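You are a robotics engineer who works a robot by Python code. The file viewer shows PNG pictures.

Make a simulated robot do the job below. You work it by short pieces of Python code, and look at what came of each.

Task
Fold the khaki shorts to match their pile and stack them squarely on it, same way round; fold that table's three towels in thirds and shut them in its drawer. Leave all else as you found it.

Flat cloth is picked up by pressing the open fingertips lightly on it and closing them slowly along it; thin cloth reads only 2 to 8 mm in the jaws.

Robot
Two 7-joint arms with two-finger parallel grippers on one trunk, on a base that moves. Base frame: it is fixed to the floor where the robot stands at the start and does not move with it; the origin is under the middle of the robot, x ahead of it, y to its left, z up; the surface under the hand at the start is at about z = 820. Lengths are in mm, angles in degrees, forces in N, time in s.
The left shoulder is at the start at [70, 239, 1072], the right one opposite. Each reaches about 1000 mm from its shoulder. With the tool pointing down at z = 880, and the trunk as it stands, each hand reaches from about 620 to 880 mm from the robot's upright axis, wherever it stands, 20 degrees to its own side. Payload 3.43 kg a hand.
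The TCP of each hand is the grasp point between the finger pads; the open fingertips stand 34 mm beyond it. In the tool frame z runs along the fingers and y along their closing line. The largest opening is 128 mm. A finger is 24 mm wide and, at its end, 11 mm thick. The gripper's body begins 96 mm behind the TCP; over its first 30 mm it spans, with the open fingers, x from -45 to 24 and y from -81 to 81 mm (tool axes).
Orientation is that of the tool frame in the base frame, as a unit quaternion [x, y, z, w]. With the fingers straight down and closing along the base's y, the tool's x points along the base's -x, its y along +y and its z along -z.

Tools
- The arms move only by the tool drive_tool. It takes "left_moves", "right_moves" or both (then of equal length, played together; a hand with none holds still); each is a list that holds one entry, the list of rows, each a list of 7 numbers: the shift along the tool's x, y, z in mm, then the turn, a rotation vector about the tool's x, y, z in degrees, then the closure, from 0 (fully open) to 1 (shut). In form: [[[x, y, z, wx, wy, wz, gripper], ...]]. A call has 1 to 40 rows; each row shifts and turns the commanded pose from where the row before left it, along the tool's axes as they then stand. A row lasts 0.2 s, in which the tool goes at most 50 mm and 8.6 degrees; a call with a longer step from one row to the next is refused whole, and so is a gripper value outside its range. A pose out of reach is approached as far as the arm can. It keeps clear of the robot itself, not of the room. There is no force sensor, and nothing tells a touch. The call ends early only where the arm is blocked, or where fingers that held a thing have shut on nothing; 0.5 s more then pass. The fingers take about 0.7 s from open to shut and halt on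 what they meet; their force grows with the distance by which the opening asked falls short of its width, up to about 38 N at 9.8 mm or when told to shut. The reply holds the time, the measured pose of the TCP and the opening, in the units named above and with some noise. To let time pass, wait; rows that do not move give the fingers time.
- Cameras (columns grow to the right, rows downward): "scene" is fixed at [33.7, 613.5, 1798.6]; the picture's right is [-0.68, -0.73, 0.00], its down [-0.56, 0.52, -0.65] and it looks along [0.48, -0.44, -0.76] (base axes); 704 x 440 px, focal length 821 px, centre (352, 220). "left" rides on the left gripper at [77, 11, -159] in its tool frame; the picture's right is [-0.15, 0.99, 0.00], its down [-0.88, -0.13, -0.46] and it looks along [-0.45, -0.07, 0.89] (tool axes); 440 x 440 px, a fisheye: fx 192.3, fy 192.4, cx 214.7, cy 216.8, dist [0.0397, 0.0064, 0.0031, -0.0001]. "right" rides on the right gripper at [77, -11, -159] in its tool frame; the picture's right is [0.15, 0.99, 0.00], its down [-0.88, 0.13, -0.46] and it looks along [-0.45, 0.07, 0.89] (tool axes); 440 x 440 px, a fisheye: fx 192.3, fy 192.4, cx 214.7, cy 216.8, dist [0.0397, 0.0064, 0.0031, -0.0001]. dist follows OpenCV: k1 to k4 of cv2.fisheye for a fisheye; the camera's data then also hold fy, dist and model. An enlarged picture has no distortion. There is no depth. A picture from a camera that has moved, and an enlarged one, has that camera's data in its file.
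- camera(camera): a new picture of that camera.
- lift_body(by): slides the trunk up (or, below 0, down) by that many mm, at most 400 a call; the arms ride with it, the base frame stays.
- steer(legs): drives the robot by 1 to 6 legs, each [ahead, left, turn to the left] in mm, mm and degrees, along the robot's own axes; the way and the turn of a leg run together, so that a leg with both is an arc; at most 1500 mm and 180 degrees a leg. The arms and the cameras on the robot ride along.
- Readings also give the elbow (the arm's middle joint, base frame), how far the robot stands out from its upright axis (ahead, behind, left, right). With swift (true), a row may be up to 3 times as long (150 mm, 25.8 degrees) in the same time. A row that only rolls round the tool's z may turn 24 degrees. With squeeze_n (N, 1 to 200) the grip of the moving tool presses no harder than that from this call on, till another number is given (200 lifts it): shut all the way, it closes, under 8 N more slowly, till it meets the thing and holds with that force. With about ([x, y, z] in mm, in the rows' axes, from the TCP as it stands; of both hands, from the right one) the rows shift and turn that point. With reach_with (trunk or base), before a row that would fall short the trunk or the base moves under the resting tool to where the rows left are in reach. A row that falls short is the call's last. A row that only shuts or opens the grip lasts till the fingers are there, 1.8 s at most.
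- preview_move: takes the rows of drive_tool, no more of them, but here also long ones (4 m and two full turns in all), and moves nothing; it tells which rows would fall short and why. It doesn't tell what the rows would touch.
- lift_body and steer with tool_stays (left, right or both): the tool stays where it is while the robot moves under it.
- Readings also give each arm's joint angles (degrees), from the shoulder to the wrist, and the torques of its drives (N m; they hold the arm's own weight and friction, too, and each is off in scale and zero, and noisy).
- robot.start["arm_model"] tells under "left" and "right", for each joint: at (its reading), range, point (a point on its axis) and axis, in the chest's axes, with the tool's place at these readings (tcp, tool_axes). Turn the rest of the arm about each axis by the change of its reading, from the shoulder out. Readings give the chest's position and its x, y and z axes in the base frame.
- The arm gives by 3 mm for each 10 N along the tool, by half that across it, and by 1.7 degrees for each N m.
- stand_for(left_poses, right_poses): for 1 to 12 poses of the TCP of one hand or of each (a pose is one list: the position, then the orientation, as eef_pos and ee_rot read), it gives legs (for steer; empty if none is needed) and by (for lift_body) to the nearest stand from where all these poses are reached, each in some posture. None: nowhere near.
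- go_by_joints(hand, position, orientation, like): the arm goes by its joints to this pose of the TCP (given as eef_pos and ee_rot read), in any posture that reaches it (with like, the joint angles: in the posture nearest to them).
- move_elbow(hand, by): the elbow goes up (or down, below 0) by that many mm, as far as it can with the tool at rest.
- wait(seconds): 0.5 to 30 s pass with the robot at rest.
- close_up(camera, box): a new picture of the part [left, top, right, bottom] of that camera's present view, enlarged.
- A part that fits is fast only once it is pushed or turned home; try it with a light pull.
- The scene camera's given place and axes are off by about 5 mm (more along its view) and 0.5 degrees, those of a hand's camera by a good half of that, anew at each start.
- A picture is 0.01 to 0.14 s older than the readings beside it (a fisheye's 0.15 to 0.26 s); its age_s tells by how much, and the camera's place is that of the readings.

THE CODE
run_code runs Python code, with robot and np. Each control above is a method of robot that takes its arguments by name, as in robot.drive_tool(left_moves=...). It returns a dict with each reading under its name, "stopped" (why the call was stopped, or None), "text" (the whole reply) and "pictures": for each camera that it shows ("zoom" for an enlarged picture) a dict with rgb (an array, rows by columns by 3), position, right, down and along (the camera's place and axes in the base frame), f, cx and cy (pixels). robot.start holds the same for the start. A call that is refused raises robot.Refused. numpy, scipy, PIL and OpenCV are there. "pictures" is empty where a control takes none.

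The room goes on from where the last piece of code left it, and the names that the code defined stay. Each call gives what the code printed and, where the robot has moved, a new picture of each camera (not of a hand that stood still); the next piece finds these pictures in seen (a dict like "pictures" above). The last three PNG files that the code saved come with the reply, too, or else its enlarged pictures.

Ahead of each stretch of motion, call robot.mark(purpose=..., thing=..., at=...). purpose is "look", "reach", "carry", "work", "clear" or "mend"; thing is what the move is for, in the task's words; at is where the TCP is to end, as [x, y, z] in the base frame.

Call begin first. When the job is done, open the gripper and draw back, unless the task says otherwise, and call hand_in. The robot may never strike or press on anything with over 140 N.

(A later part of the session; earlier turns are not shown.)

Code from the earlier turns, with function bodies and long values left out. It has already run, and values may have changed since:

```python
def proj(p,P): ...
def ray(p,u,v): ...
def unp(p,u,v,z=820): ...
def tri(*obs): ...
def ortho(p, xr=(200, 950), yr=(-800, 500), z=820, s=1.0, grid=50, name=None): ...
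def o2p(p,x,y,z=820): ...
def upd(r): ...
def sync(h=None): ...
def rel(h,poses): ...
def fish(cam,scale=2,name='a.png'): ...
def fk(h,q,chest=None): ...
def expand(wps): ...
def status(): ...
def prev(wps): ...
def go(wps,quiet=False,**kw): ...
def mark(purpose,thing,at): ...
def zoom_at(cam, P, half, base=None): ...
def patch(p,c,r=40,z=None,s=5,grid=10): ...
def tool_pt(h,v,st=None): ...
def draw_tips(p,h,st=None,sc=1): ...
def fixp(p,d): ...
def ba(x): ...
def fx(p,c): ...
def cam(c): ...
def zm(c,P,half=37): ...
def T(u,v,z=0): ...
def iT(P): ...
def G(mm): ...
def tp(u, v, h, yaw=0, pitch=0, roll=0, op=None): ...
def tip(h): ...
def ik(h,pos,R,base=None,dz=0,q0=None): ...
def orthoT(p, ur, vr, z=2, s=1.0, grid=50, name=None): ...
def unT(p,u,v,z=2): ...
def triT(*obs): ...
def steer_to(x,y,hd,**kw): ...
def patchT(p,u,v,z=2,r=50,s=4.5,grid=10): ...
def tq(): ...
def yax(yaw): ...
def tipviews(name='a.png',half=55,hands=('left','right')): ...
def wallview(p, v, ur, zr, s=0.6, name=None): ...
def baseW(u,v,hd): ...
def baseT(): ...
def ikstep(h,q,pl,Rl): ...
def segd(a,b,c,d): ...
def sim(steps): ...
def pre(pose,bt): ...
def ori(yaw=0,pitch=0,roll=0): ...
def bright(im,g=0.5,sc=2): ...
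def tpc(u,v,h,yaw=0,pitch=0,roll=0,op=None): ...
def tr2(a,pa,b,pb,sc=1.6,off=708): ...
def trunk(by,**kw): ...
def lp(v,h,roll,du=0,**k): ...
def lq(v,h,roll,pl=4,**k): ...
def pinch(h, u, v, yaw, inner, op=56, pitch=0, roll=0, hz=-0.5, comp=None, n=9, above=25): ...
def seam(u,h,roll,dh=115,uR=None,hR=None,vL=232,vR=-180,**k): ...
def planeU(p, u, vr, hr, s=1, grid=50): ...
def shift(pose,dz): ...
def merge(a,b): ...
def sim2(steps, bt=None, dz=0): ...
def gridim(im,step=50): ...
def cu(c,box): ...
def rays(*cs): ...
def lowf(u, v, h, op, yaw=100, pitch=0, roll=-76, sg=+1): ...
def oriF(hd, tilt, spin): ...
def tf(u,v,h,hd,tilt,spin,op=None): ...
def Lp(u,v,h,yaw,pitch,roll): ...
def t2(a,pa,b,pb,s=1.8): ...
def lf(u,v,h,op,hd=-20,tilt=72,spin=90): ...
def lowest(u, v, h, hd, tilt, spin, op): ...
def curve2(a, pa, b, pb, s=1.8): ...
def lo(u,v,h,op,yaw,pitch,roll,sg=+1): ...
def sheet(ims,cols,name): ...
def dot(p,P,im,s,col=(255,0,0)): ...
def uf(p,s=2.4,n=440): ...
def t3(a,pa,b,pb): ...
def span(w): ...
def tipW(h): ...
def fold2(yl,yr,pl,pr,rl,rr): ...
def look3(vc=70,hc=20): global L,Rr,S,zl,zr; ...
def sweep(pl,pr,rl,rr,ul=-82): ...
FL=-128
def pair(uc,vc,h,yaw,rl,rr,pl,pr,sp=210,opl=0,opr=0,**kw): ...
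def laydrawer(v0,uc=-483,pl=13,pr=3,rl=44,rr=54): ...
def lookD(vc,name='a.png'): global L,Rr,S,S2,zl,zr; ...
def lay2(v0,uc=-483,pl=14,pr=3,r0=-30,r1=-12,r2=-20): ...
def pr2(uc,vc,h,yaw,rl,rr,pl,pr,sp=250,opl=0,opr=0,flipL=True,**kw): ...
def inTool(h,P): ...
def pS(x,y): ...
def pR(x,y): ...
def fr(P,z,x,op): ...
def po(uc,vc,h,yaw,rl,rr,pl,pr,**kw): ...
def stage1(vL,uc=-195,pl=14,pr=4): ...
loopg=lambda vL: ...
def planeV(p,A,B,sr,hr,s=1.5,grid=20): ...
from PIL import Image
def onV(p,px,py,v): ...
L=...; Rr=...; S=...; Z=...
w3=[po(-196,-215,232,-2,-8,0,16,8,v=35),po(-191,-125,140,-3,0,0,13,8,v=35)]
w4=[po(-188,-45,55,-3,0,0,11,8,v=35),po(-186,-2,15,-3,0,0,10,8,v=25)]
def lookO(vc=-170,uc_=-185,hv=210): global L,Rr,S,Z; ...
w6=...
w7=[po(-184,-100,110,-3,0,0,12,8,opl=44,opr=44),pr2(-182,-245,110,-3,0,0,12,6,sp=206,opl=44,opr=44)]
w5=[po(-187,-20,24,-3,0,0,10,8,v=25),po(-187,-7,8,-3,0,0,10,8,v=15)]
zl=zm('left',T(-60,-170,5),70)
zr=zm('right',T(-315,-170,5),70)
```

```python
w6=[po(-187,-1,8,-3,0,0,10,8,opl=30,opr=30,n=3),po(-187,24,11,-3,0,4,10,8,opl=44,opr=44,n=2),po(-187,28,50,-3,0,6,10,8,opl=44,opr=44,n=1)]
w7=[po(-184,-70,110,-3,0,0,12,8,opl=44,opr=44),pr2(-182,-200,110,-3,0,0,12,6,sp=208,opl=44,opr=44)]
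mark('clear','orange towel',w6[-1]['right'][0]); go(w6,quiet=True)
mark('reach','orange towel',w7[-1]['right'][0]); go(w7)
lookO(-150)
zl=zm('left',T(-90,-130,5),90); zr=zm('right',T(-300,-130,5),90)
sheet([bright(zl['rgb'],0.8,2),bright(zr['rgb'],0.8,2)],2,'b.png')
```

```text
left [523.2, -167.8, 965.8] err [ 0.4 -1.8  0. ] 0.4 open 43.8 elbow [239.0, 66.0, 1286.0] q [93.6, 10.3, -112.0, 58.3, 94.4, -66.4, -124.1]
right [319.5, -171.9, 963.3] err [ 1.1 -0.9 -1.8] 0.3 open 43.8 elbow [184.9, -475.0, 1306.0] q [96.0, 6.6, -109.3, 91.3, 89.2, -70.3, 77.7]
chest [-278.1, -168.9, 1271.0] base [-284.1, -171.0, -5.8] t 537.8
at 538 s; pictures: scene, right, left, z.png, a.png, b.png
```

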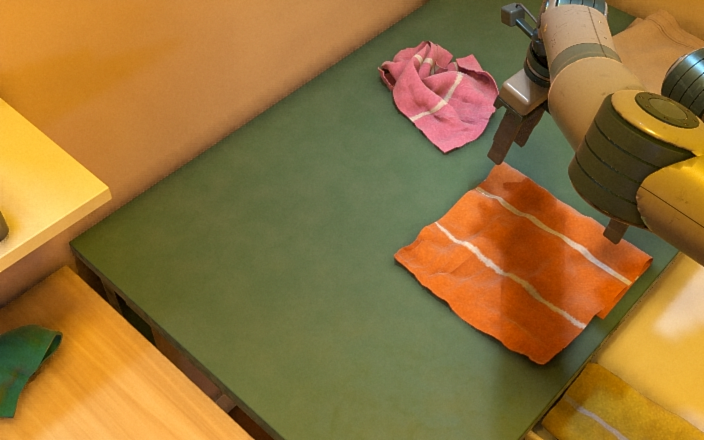

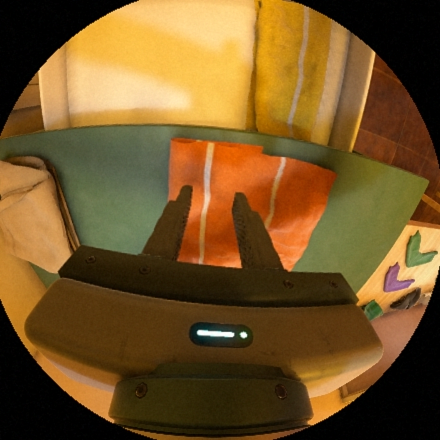

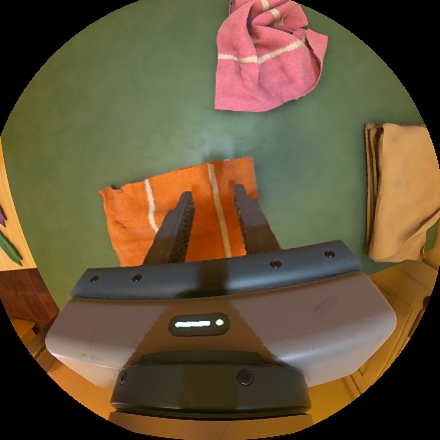

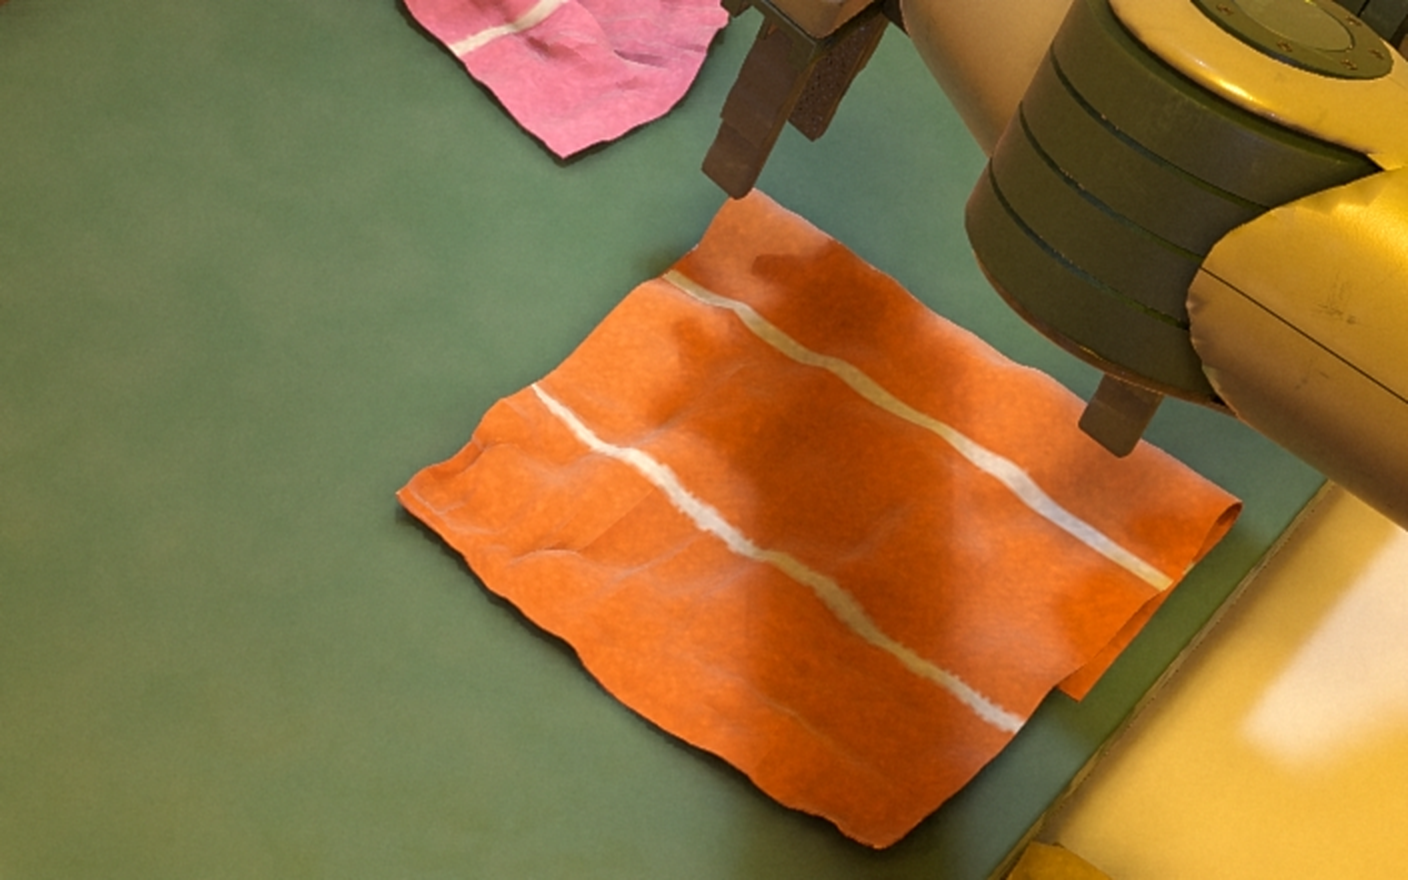

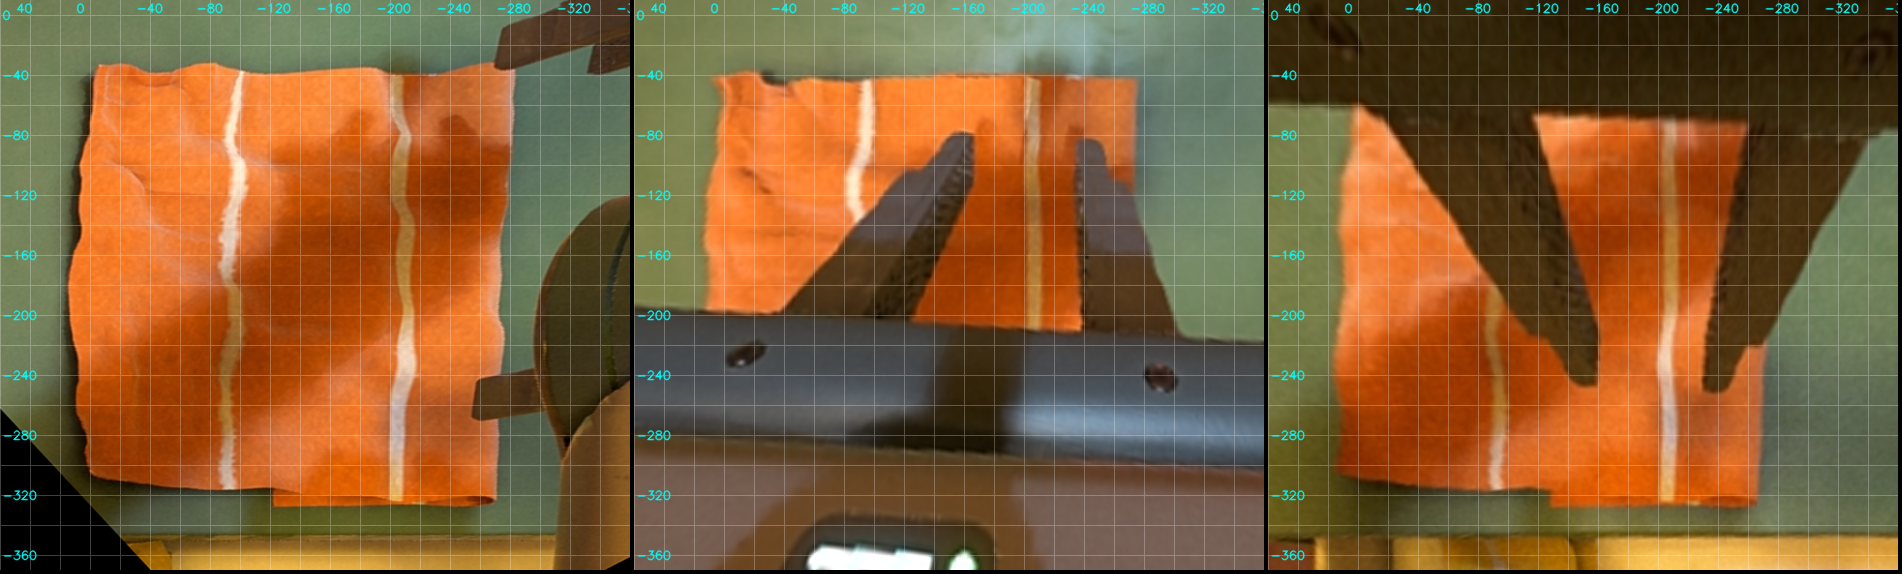

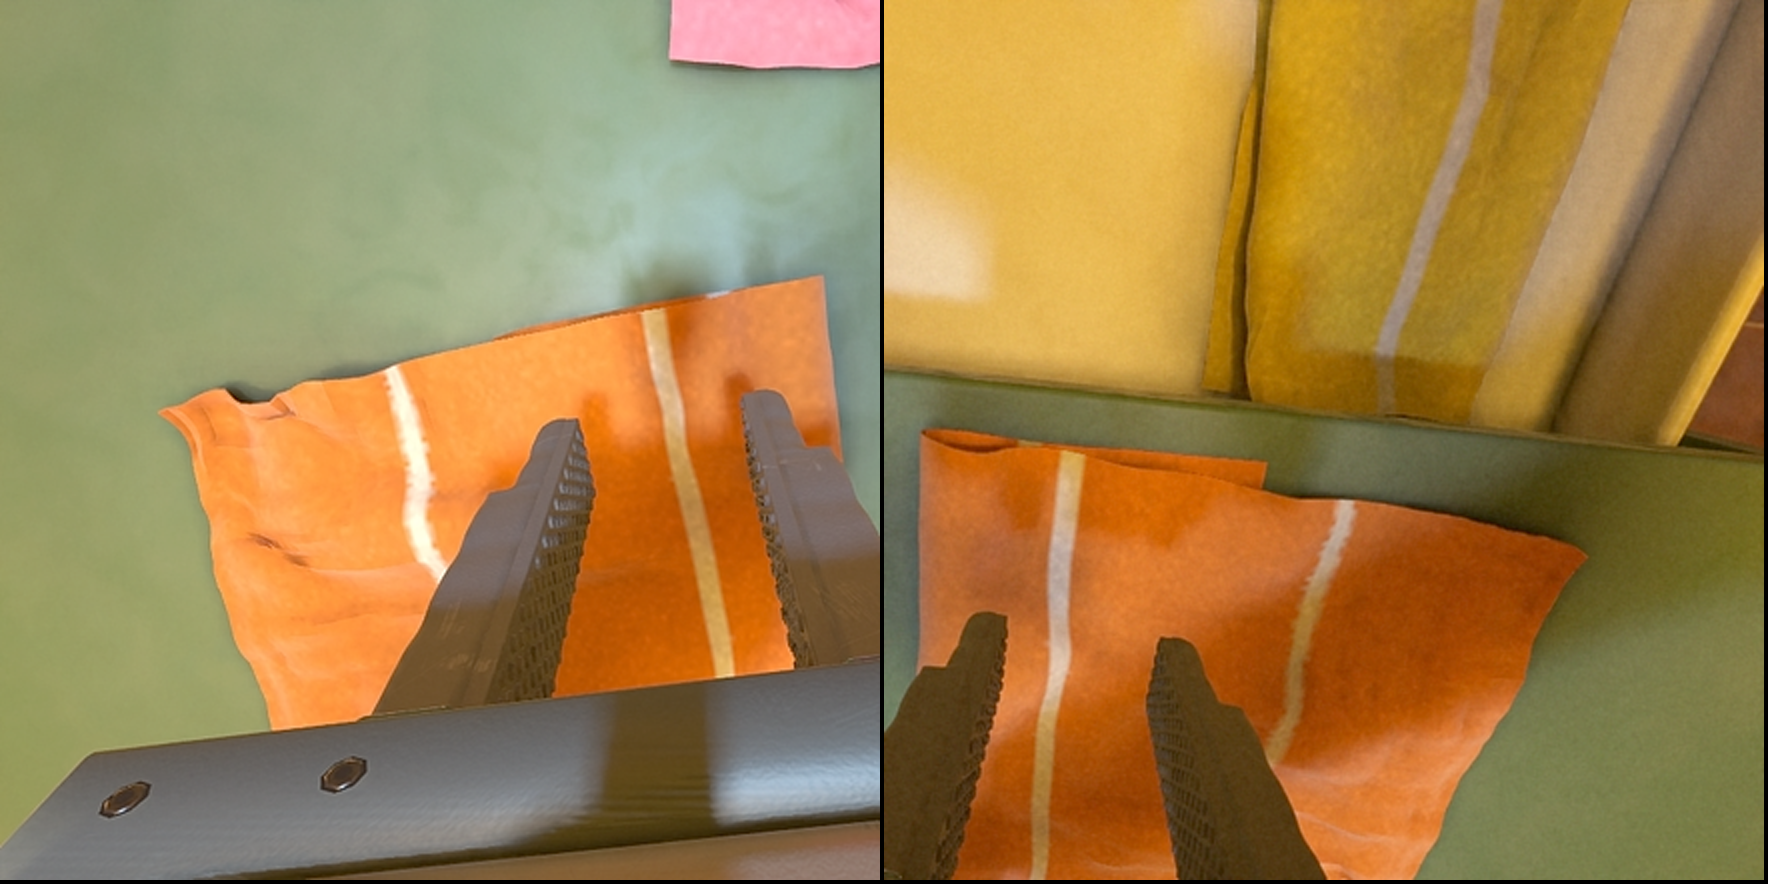

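```python
dl,cl=pinch('left',-82,-263,-182,-1,op=44,pitch=-10,hz=1,n=7,above=30)
dr,cr=pinch('right',-285,-257,-2,1,op=44,pitch=4,hz=1,n=7,above=30)
wd=merge(dl,dr); wc=merge(cl,cr)
SP_=203
wl=[po(-188,-228,70,-2,0,0,10,4,v=25),po(-215,-190,200,-1,0,0,11,4),po(-250,-180,318,0,0,0,12,4)]
def lay3(v0,uc=-483,pl=14,pr=3,r0=-20,r1=0,r2=-10):
    return [po(uc-10,v0-50,318,2,r0,r0,pl,pr+2),po(uc-10,v0-50,FL+300,2,r0,r0,pl,pr+2,v=35),po(uc,v0+90,FL+242,0,(r0+r1)/2,(r0+r1)/2,pl,pr),po(uc,v0+168,FL+140,0,r1,r1,pl,pr),po(uc,v0+22,FL+18,0,r2,r2,pl,pr)]
sim([('arms',wd+wc+wl),('base',(-1000,-190,-8)),('arms',lay3(-295))])
```

```text
gap 15 vmin -595 | l e0 q[84, -1, -112, 39, 96, -65, -130] el[-363, -37, 394] | r e0 q[90, 12, -113, 90, 86, -65, 71] el[-451, -530, 433]
  gap 12 vmin -593 | l e0 q[81, -3, -112, 35, 95, -64, -132] el[-369, -47, 373] | r e0 q[87, 11, -114, 88, 84, -64, 71] el[-451, -526, 414]
  gap 13 vmin -588 | l e0 q[82, 1, -113, 40, 95, -63, -130] el[-362, -25, 379] | r e0 q[87, 9, -114, 87, 84, -64, 72] el[-446, -510, 412]
  gap 15 vmin -575 | l e0 q[82, 1, -113, 40, 95, -63, -130] el[-362, -25, 379] | r e0 q[87, 9, -114, 87, 84, -64, 72] el[-446, -510, 412]
  gap 19 vmin -576 | l e0 q[89, 6, -112, 52, 95, -67, -125] el[-349, 13, 432] | r e0 q[93, 9, -111, 91, 89, -68, 74] el[-445, -510, 456]
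  gap 28 vmin -573 | l e0 q[102, 15, -111, 70, 97, -73, -117] el[-352, 85, 526] | r e0 q[103, 8, -104, 96, 98, -76, 77] el[-452, -498, 538]
  gap 34 vmin -565 | l e0 q[112, 19, -108, 78, 102, -80, -114] el[-374, 112, 599] | r e0 q[113, 9, -96, 99, 108, -83, 77] el[-476, -501, 609]
base (-1000, -190, -8) {'left': array([-262. , -197.4,  320.5]), 'right': array([-464.8, -205.2,  318.8])}
  gap 42 vmin -647 | l e0 q[113, 18, -102, 102, 95, -62, -82] el[-501, 79, 607] | r e0 q[122, 17, -101, 127, 111, -92, 93] el[-622, -582, 666]
  gap 50 vmin -643 | l e0 q[102, 16, -111, 105, 78, -54, -73] el[-476, 66, 528] | r e0 q[109, 12, -113, 131, 92, -84, 103] el[-570, -558, 572]
  gap 41 vmin -599 | l e0 q[102, 27, -119, 111, 76, -56, -82] el[-488, 145, 517] | r e0 q[100, 0, -110, 116, 90, -78, 107] el[-539, -466, 508]
  gap 41 vmin -518 | l e0 q[96, 27, -127, 108, 67, -57, -82] el[-484, 150, 468] | r e0 q[88, -5, -115, 108, 77, -68, 109] el[-535, -431, 417]
  gap 41 vmin -559 | l e0 q[79, 13, -123, 88, 59, -47, -76] el[-478, 44, 350] | r e0 q[80, 3, -130, 107, 66, -66, 107] el[-547, -494, 356]
at 538 s; pictures: none, as the robot has not moved
```

```python
if prev(wd+wc+wl[:1]):
    mark('reach','orange towel',wd[-1]['right'][0]); go(wd+wc)
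    mark('carry','orange towel',wl[0]['right'][0]); go(wl[:1])
    L=cam('left'); Rr=cam('right')
    zl=zm('left',T(-70,-210,50),60); zr=zm('right',T(-305,-210,50),60)
    sheet([bright(zl['rgb'],0.8,2),bright(zr['rgb'],0.8,2)],2,'b.png')
    Z=zm('scene',T(-185,-170,20),135)
    Image.fromarray(Z['rgb']).resize((1408,880),Image.LANCZOS).save('z.png')
```

```text
17 rows: every row is in reach
left [524.0, -206.8, 857.2] err [ 0.2 -1.   0.1] 0.4 open 2.3 elbow [227.0, -4.0, 1199.0] q [81.9, 0.8, -110.2, 40.0, 92.4, -63.7, -129.7]
right [326.2, -216.8, 856.6] err [ 1.8 -1.6  0.3] 0.1 open 2.3 elbow [181.0, -499.0, 1235.0] q [87.1, 9.7, -113.9, 86.8, 83.9, -64.0, 71.9]
chest [-278.6, -169.3, 1269.8] base [-284.1, -170.9, -5.8] t 541.5
left [517.2, -192.9, 925.5] err [-0.4 -0.2 -0.1] 0.5 open 2.3 elbow [237.0, 35.0, 1254.0] q [89.1, 6.2, -110.8, 52.2, 93.8, -66.6, -124.4]
right [319.5, -200.7, 923.2] err [ 1.2  0.4 -1.6] 0.2 open 2.3 elbow [182.0, -497.0, 1280.0] q [92.6, 9.5, -111.1, 90.8, 88.1, -68.0, 73.9]
chest [-277.9, -169.0, 1271.8] base [-284.1, -171.0, -5.8] t 543.4
at 543 s; pictures: scene, right, left, b.png, z.png
```

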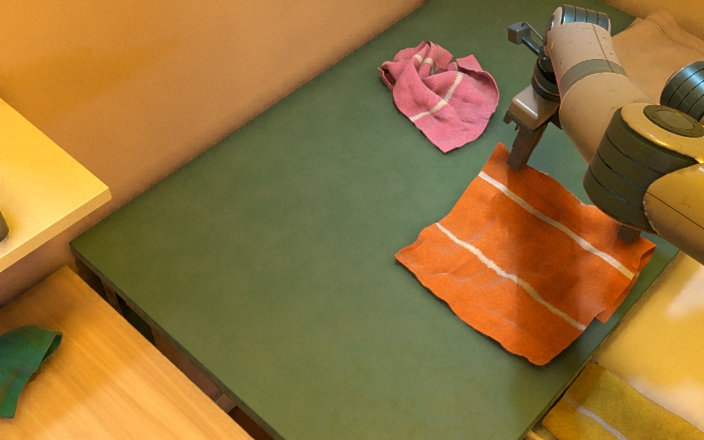

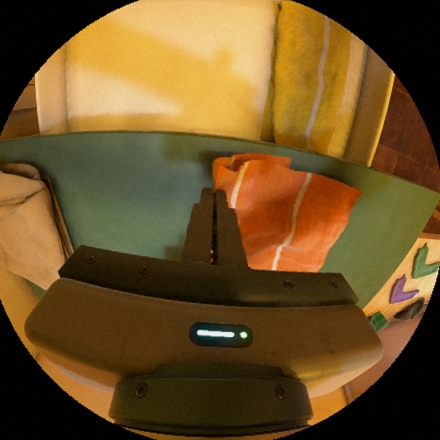

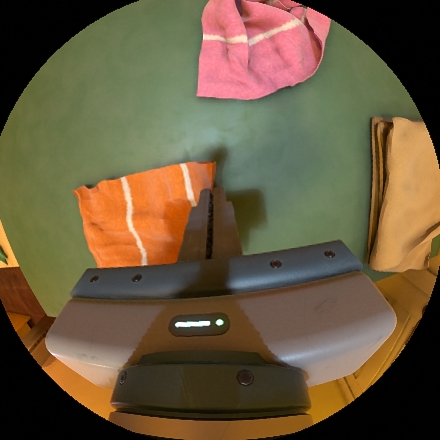

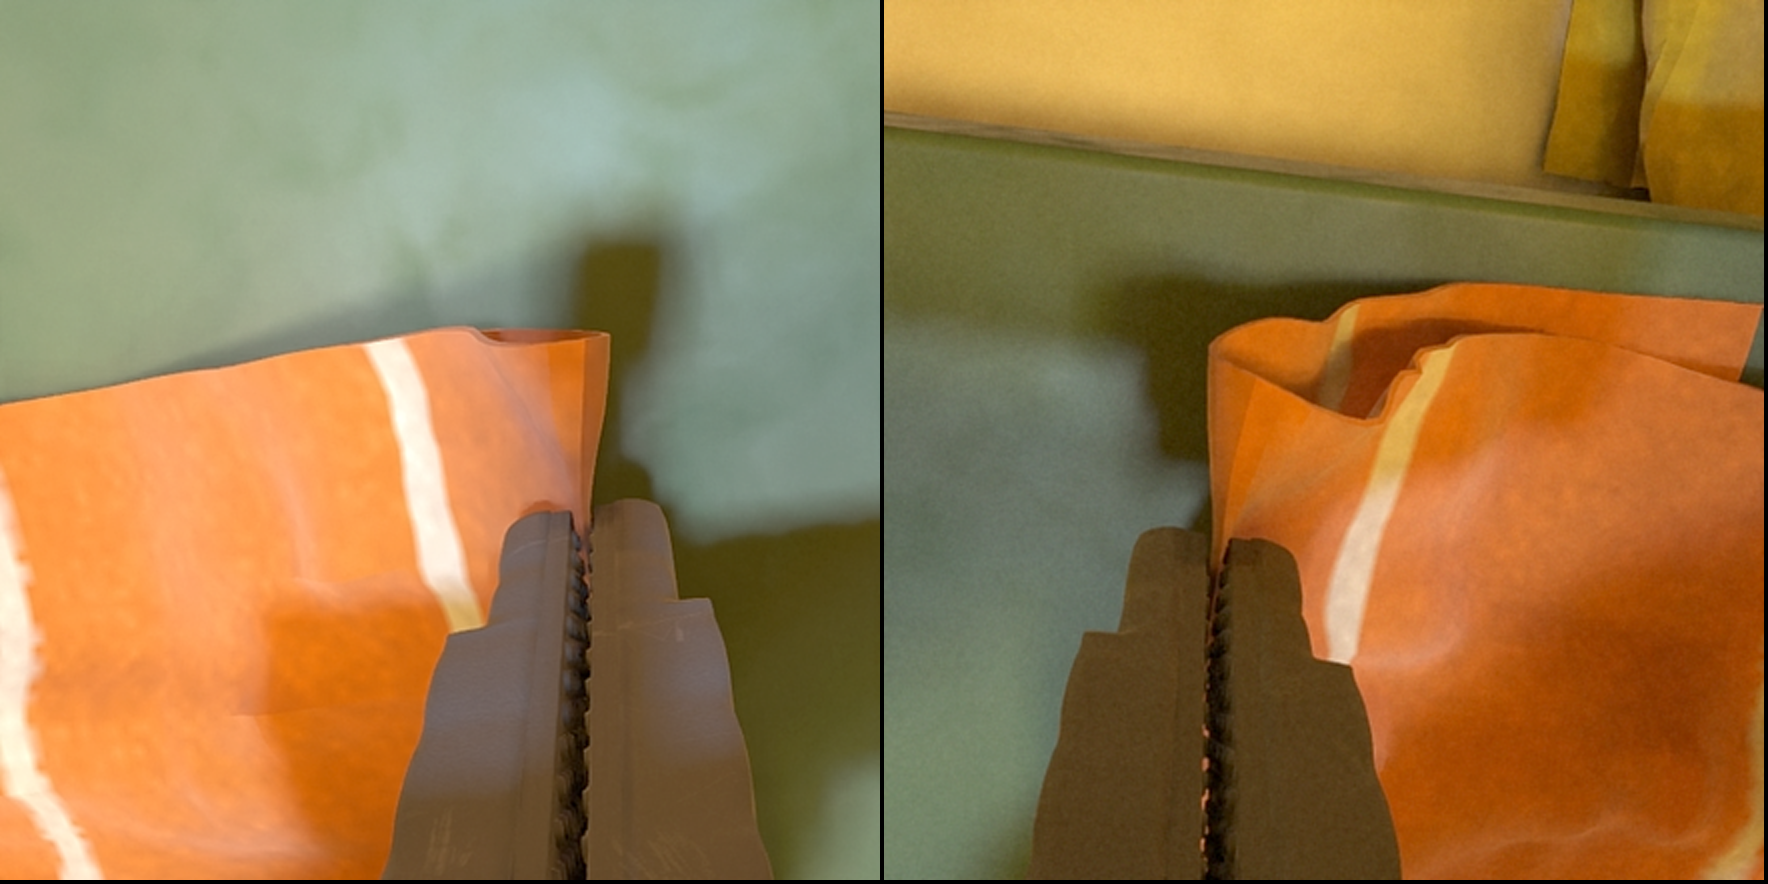

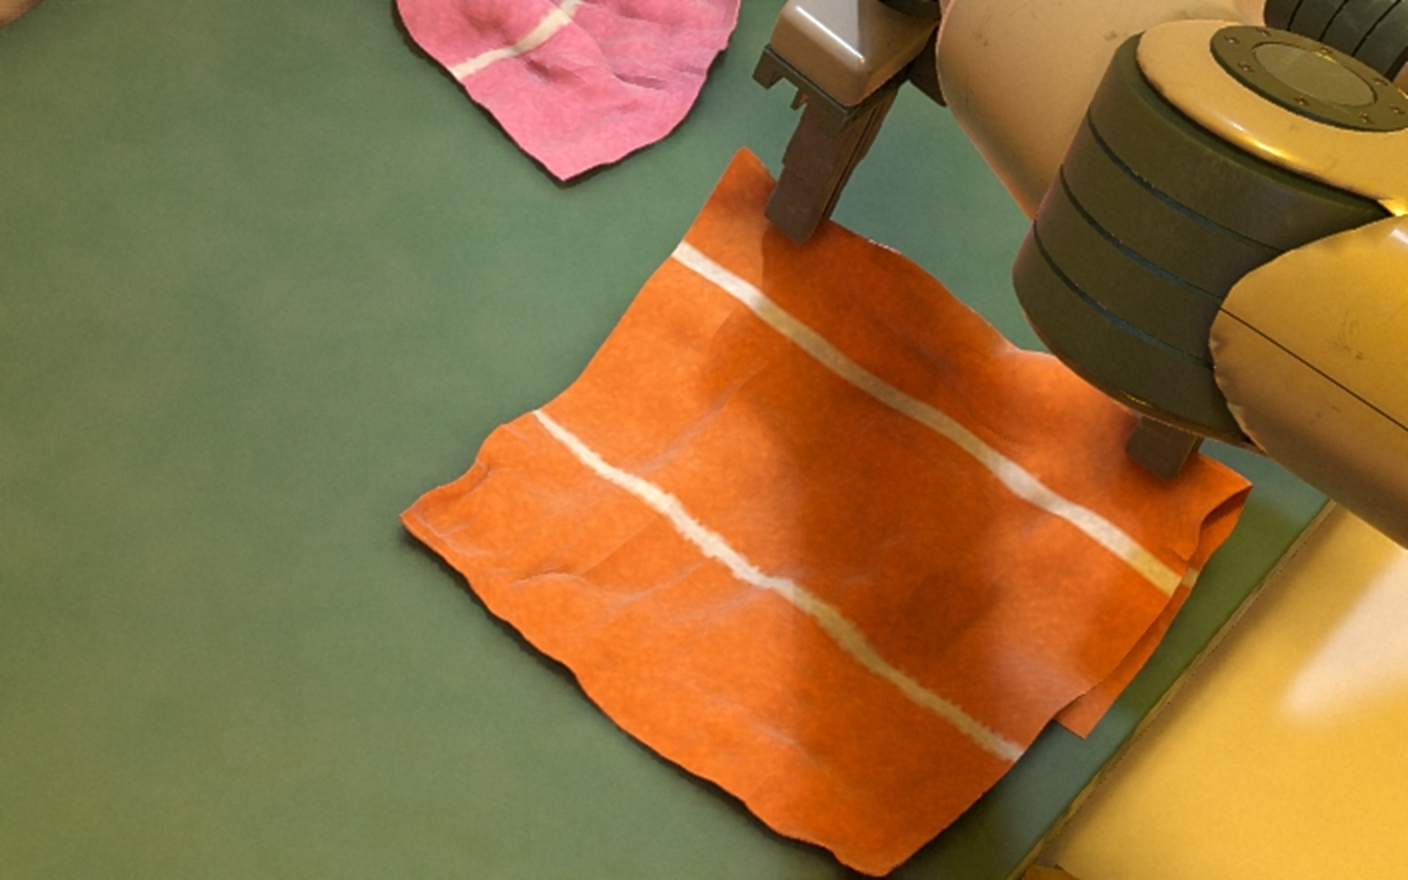

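```python
SP_=206
wl2=[po(-200,-185,200,-1,-8,-8,11,4),po(-250,-180,318,0,-15,-15,12,4)]
v0=-295
wy=lay3(v0,r0=-20,r1=-8,r2=-8)
if prev(wl2):
    mark('carry','orange towel',wy[0]['right'][0]); go(wl2,quiet=True)
    steer_to(*baseW(-1000,-190,-8))
    if prev(wy[:1]): go(wy[:1])
    upd(robot.wait(seconds=0.5))
    L=cam('left'); Rr=cam('right')
    zl=zm('left',T(-360,-345,100),60); zr=zm('right',T(-620,-345,100),60)
    sheet([bright(zl['rgb'],0.8,2),bright(zr['rgb'],0.8,2)],2,'b.png')
    Z=zm('scene',T(-400,-345,150),135)
    Image.fromarray(Z['rgb']).resize((1408,880),Image.LANCZOS).save('z.png')
```

```text
7 rows: every row is in reach
left [343.0, -158.6, 1172.2] err [0. 0. 0.] 0.0 open 2.3 elbow [76.0, 165.0, 1397.0] q [109.6, 27.9, -102.4, 84.7, 102.5, -70.0, -112.6]
right [145.6, -179.7, 1169.3] err [0. 0. 0.] 0.0 open 2.3 elbow [56.0, -451.0, 1447.0] q [115.0, -0.4, -100.1, 92.6, 107.7, -93.7, 78.4]
chest [-384.2, -217.6, 1271.0] base [-394.1, -215.2, -3.7] t 548.2
5 rows: every row is in reach
left [220.1, -315.2, 1171.3] err [ 0.3 -0.2 -0.6] 0.2 open 2.3 elbow [87.0, 86.0, 1430.0] q [113.1, 16.9, -101.9, 101.8, 94.6, -62.5, -81.5]
right [20.8, -337.5, 1170.1] err [ 0.5 -0.4 -0.8] 0.3 open 2.3 elbow [17.0, -584.0, 1483.0] q [121.2, 17.7, -100.2, 128.6, 110.6, -92.8, 94.2]
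chest [-385.1, -218.2, 1270.8] base [-394.1, -215.2, -3.6] t 550.0
at 552 s; pictures: scene, right, left, b.png, z.png
```

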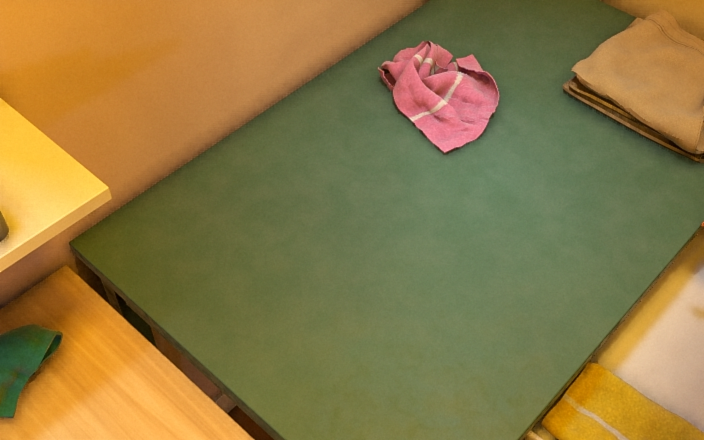

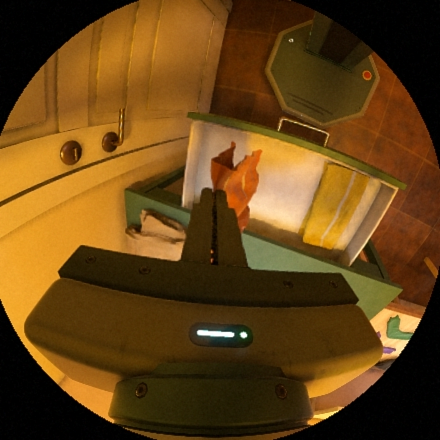

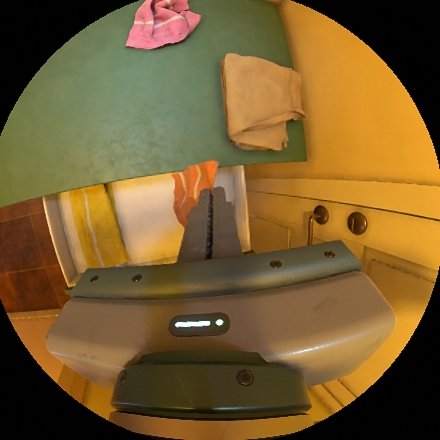

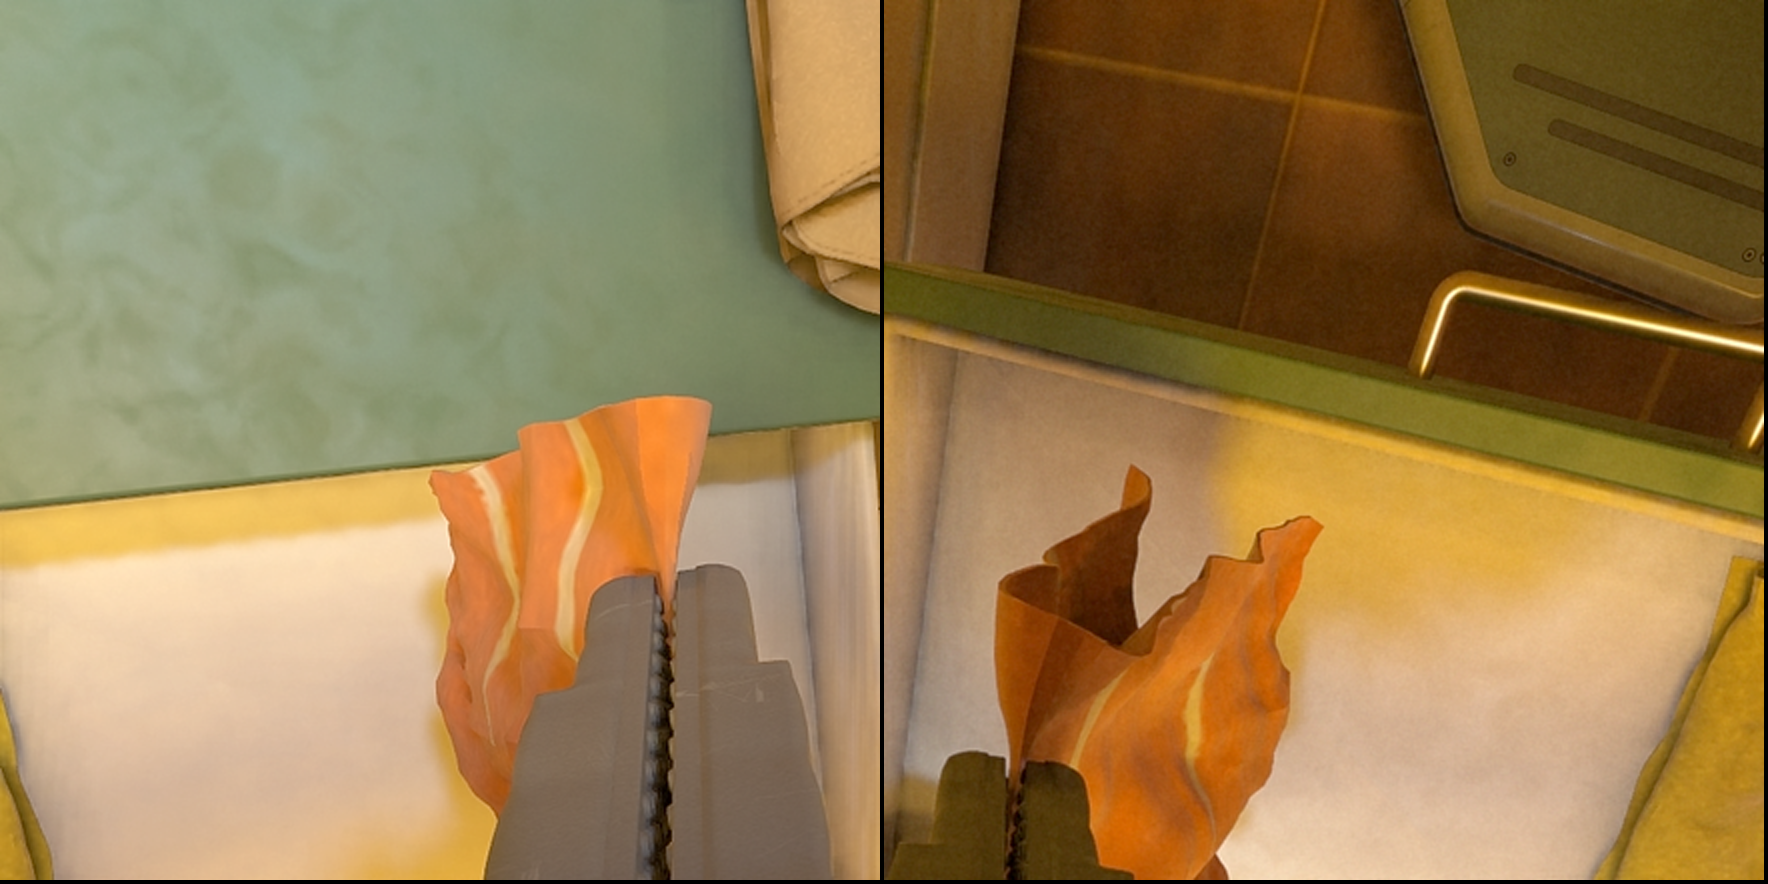

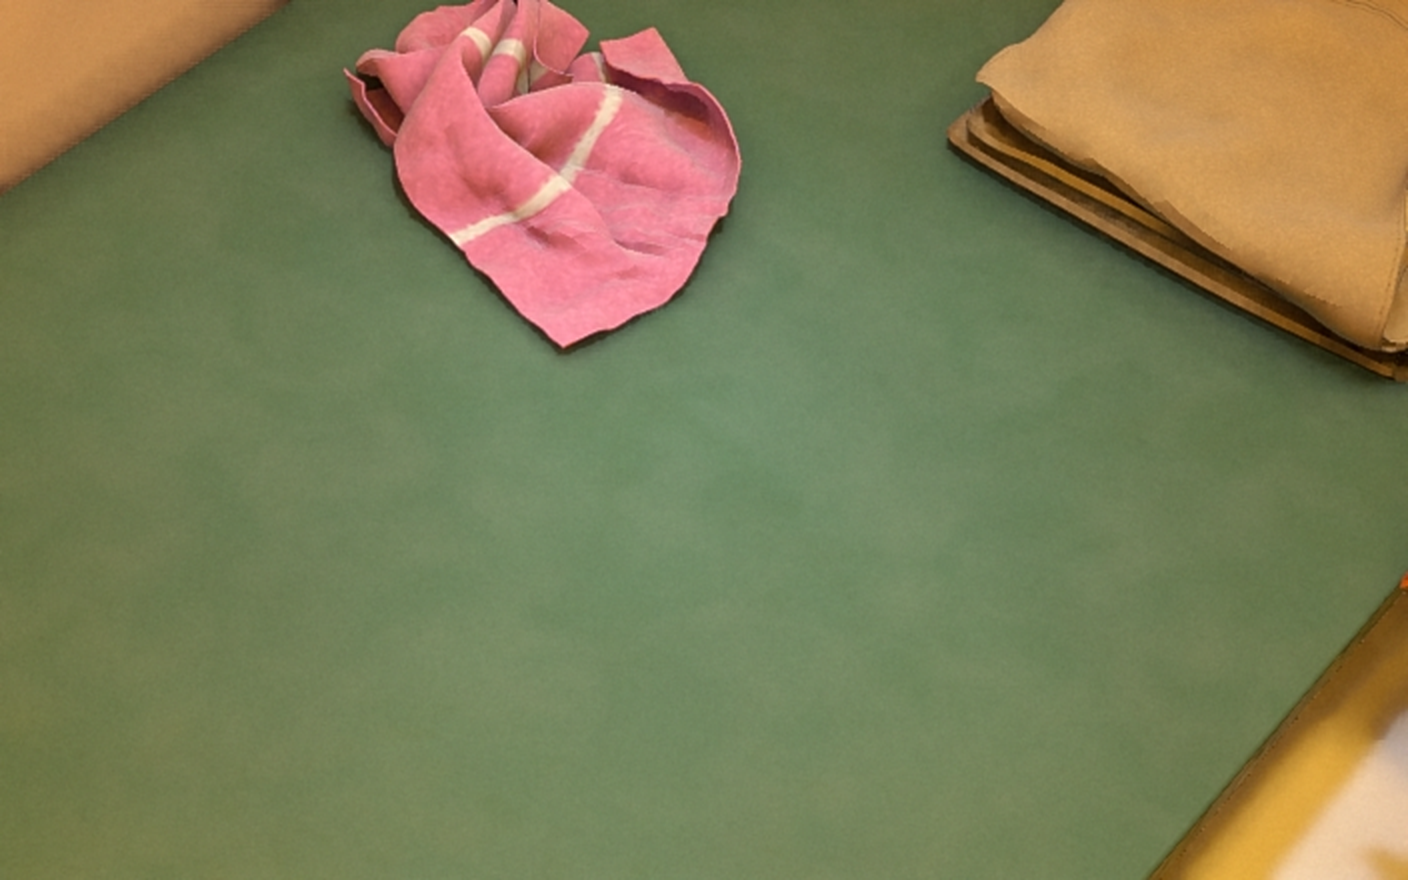

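```python
print(zl['rgb'].shape)
for h in (50,65,80): print('far low',h,unT(zl,432/2,472/2,h).round(),'near low',unT(zr,426/2,520/2,h).round(),unT(zr,438/2,526/2,h).round())
for h in (185,200,215): print('A near',h,unT(zr,248/2,466/2,h).round())
for h in (300,315,330): print('far top',h,unT(zl,710/2,404/2,h).round(),unT(zl,640/2,398/2,h).round(),'near top',unT(zr,114/2,585/2,h).round())
for h in (250,280): print('far edge',h,unT(zl,520/2,428/2,h).round(),unT(zl,575/2,418/2,h).round())
print(unT(zl,300/2,482/2,0).round(), unT(zl,800/2,425/2,0).round())
print(unT(zr,400/2,425/2,-40).round(), unT(zr,400/2,400/2,-28).round())
```

```text
(440, 440, 3)
far low 50 [-355. -338.   50.] near low [-613. -334.   50.] [-612. -330.   50.]
far low 65 [-355. -336.   65.] near low [-616. -333.   65.] [-615. -328.   65.]
far low 80 [-356. -335.   80.] near low [-618. -332.   80.] [-618. -328.   80.]
A near 185 [-639. -373.  185.]
A near 200 [-641. -370.  200.]
A near 215 [-644. -366.  215.]
far top 300 [-356. -361.  300.] [-353. -348.  300.] near top [-633. -366.  300.]
far top 315 [-356. -356.  315.] [-354. -343.  315.] near top [-637. -360.  315.]
far top 330 [-357. -350.  330.] [-356. -339.  330.] near top [-642. -355.  330.]
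far edge 250 [-354. -335.  250.] [-353. -347.  250.]
far edge 280 [-355. -329.  280.] [-354. -340.  280.]
[-352. -292.    0.] [-350. -509.    0.]
[-632. -365.  -40.] [-643. -366.  -28.]
at 552 s; pictures: none, as the robot has not moved
```

```python
e=-292; SP_=200
wy=[po(-492,-345,FL+285,1,-20,-20,9,8),po(-492,-325,FL+246,0,-20,-20,9,8,v=25),po(-488,e+95,FL+226,0,-18,-18,9,8,v=33),po(-480,e+112,FL+205,0,-16,-16,9,8,v=30),po(-481,e+166,FL+132,0,-10,-10,10,6,v=32)]
sim([('arms',wy)])
if prev(wy):
    mark('carry','orange towel',wy[-1]['right'][0]); go(wy)
    lookD(-220)
```

```text
gap 60 vmin -642 | l e0 q[99, 16, -109, 101, 85, -53, -82] el[-469, 69, 507] | r e0 q[107, 12, -114, 132, 88, -86, 107] el[-562, -552, 557]
  gap 82 vmin -602 | l e0 q[97, 18, -111, 102, 81, -51, -83] el[-468, 83, 484] | r e0 q[102, 8, -116, 129, 84, -85, 111] el[-548, -523, 525]
  gap 81 vmin -558 | l e0 q[97, 33, -116, 110, 79, -49, -89] el[-494, 192, 482] | r e0 q[98, -8, -112, 115, 87, -85, 112] el[-535, -408, 494]
  gap 82 vmin -501 | l e0 q[96, 33, -117, 109, 78, -49, -91] el[-494, 194, 474] | r e0 q[96, -9, -113, 112, 85, -83, 111] el[-534, -402, 477]
  gap 70 vmin -501 | l e0 q[92, 34, -122, 107, 70, -49, -90] el[-497, 202, 441] | r e0 q[87, -12, -116, 103, 79, -77, 110] el[-537, -377, 414]
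14 rows: every row is in reach
left [216.2, -104.6, 859.3] err [ 0.7 -0.1  0.2] 0.2 open 2.3 elbow [77.0, 208.0, 1263.0] q [91.3, 33.9, -121.6, 106.8, 69.5, -49.8, -89.5]
right [18.1, -121.0, 858.6] err [-0.3 -1.4  0. ] 0.3 open 2.3 elbow [83.0, -374.0, 1235.0] q [87.0, -11.5, -116.4, 103.8, 77.7, -77.4, 110.2]
chest [-385.7, -217.4, 1270.7] base [-394.1, -215.2, -3.7] t 556.4
at 556 s; pictures: scene, right, left, b.png, a.png
```

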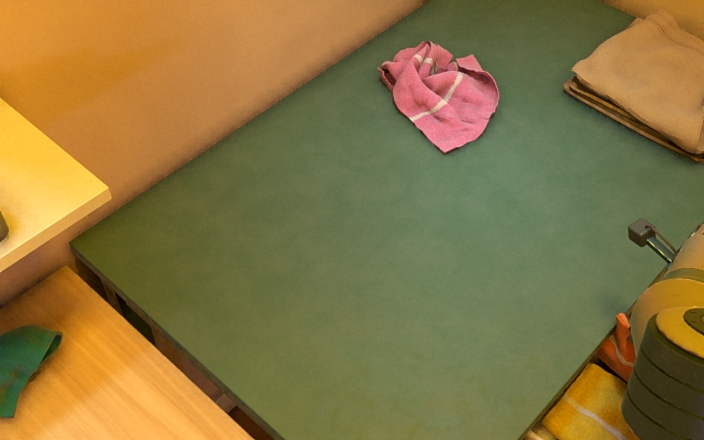

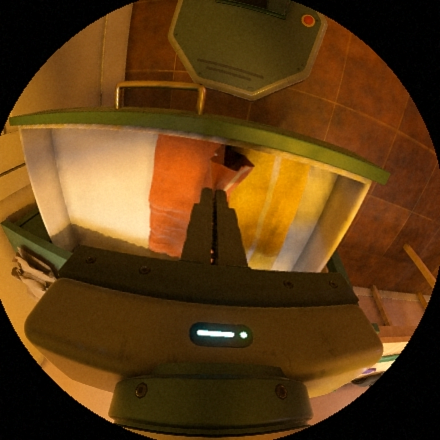

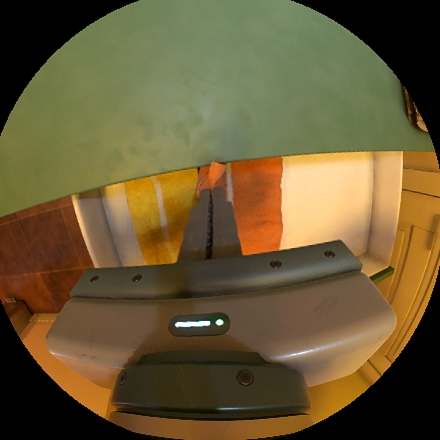

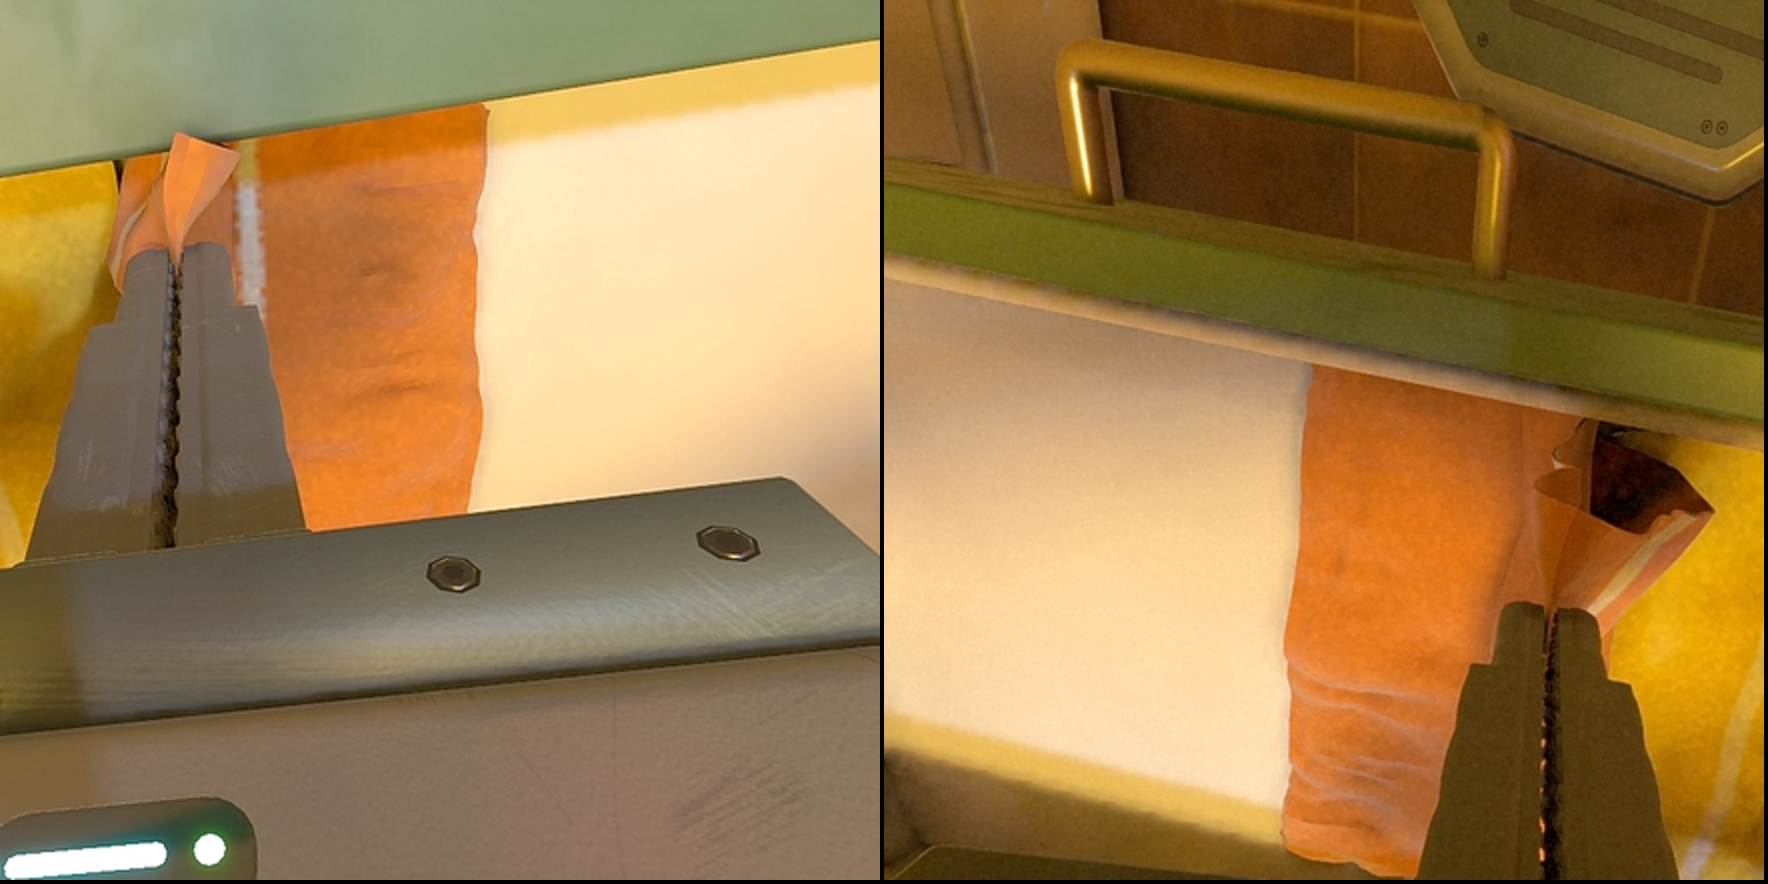

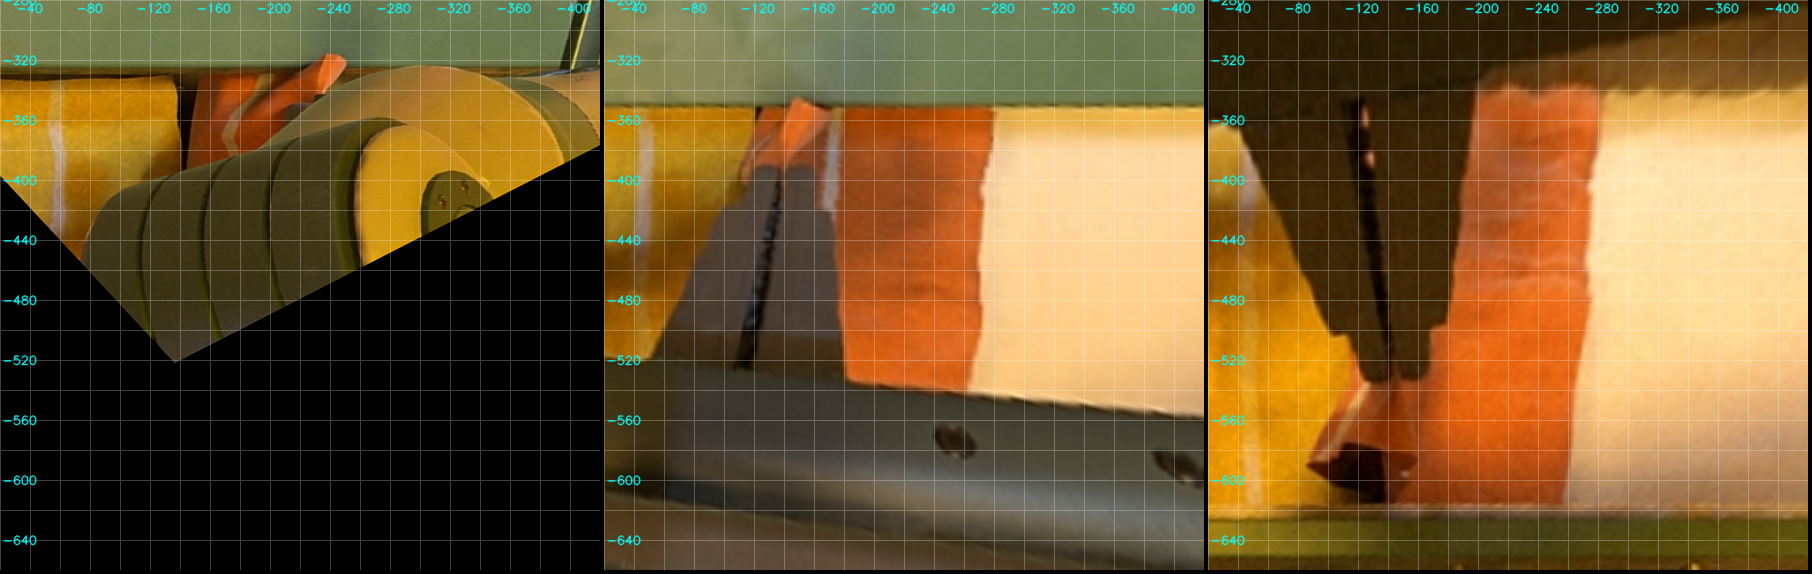

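```python
SP_=205
wz=[po(-478,-160,FL+106,-3,-10,-10,10,6,v=28),po(-479,-215,FL+62,-4,-8,-8,10,5,v=28),po(-480,-258,FL+22,-4.5,-6,-6,10,4,v=22)]
sim([('arms',wz)])
if prev(wz):
    mark('work','orange towel',wz[-1]['right'][0]); go(wz)
    lookD(-220)
```

```text
gap 71 vmin -499 | l e0 q[88, 29, -121, 102, 70, -48, -92] el[-483, 164, 419] | r e0 q[85, -9, -119, 105, 75, -76, 113] el[-535, -400, 396]
  gap 69 vmin -519 | l e0 q[84, 19, -121, 93, 69, -49, -90] el[-472, 96, 385] | r e0 q[82, -2, -123, 108, 69, -71, 113] el[-538, -455, 370]
  gap 65 vmin -564 | l e0 q[79, 12, -121, 84, 70, -49, -91] el[-474, 39, 353] | r e0 q[79, 4, -127, 108, 63, -66, 112] el[-548, -499, 347]
8 rows: every row is in reach
left [230.4, -246.0, 749.1] err [ 0.6 -0.3 -0.3] 0.2 open 2.0 elbow [111.0, 47.0, 1174.0] q [79.1, 11.4, -121.1, 83.5, 69.3, -49.3, -90.7]
right [27.3, -247.5, 748.9] err [-1.  -2.2  0.3] 0.3 open 2.3 elbow [80.0, -498.0, 1169.0] q [78.8, 4.8, -126.9, 108.4, 62.1, -66.5, 111.7]
chest [-385.7, -218.5, 1270.9] base [-394.1, -215.2, -3.6] t 558.7
at 559 s; pictures: scene, right, left, b.png, a.png
```

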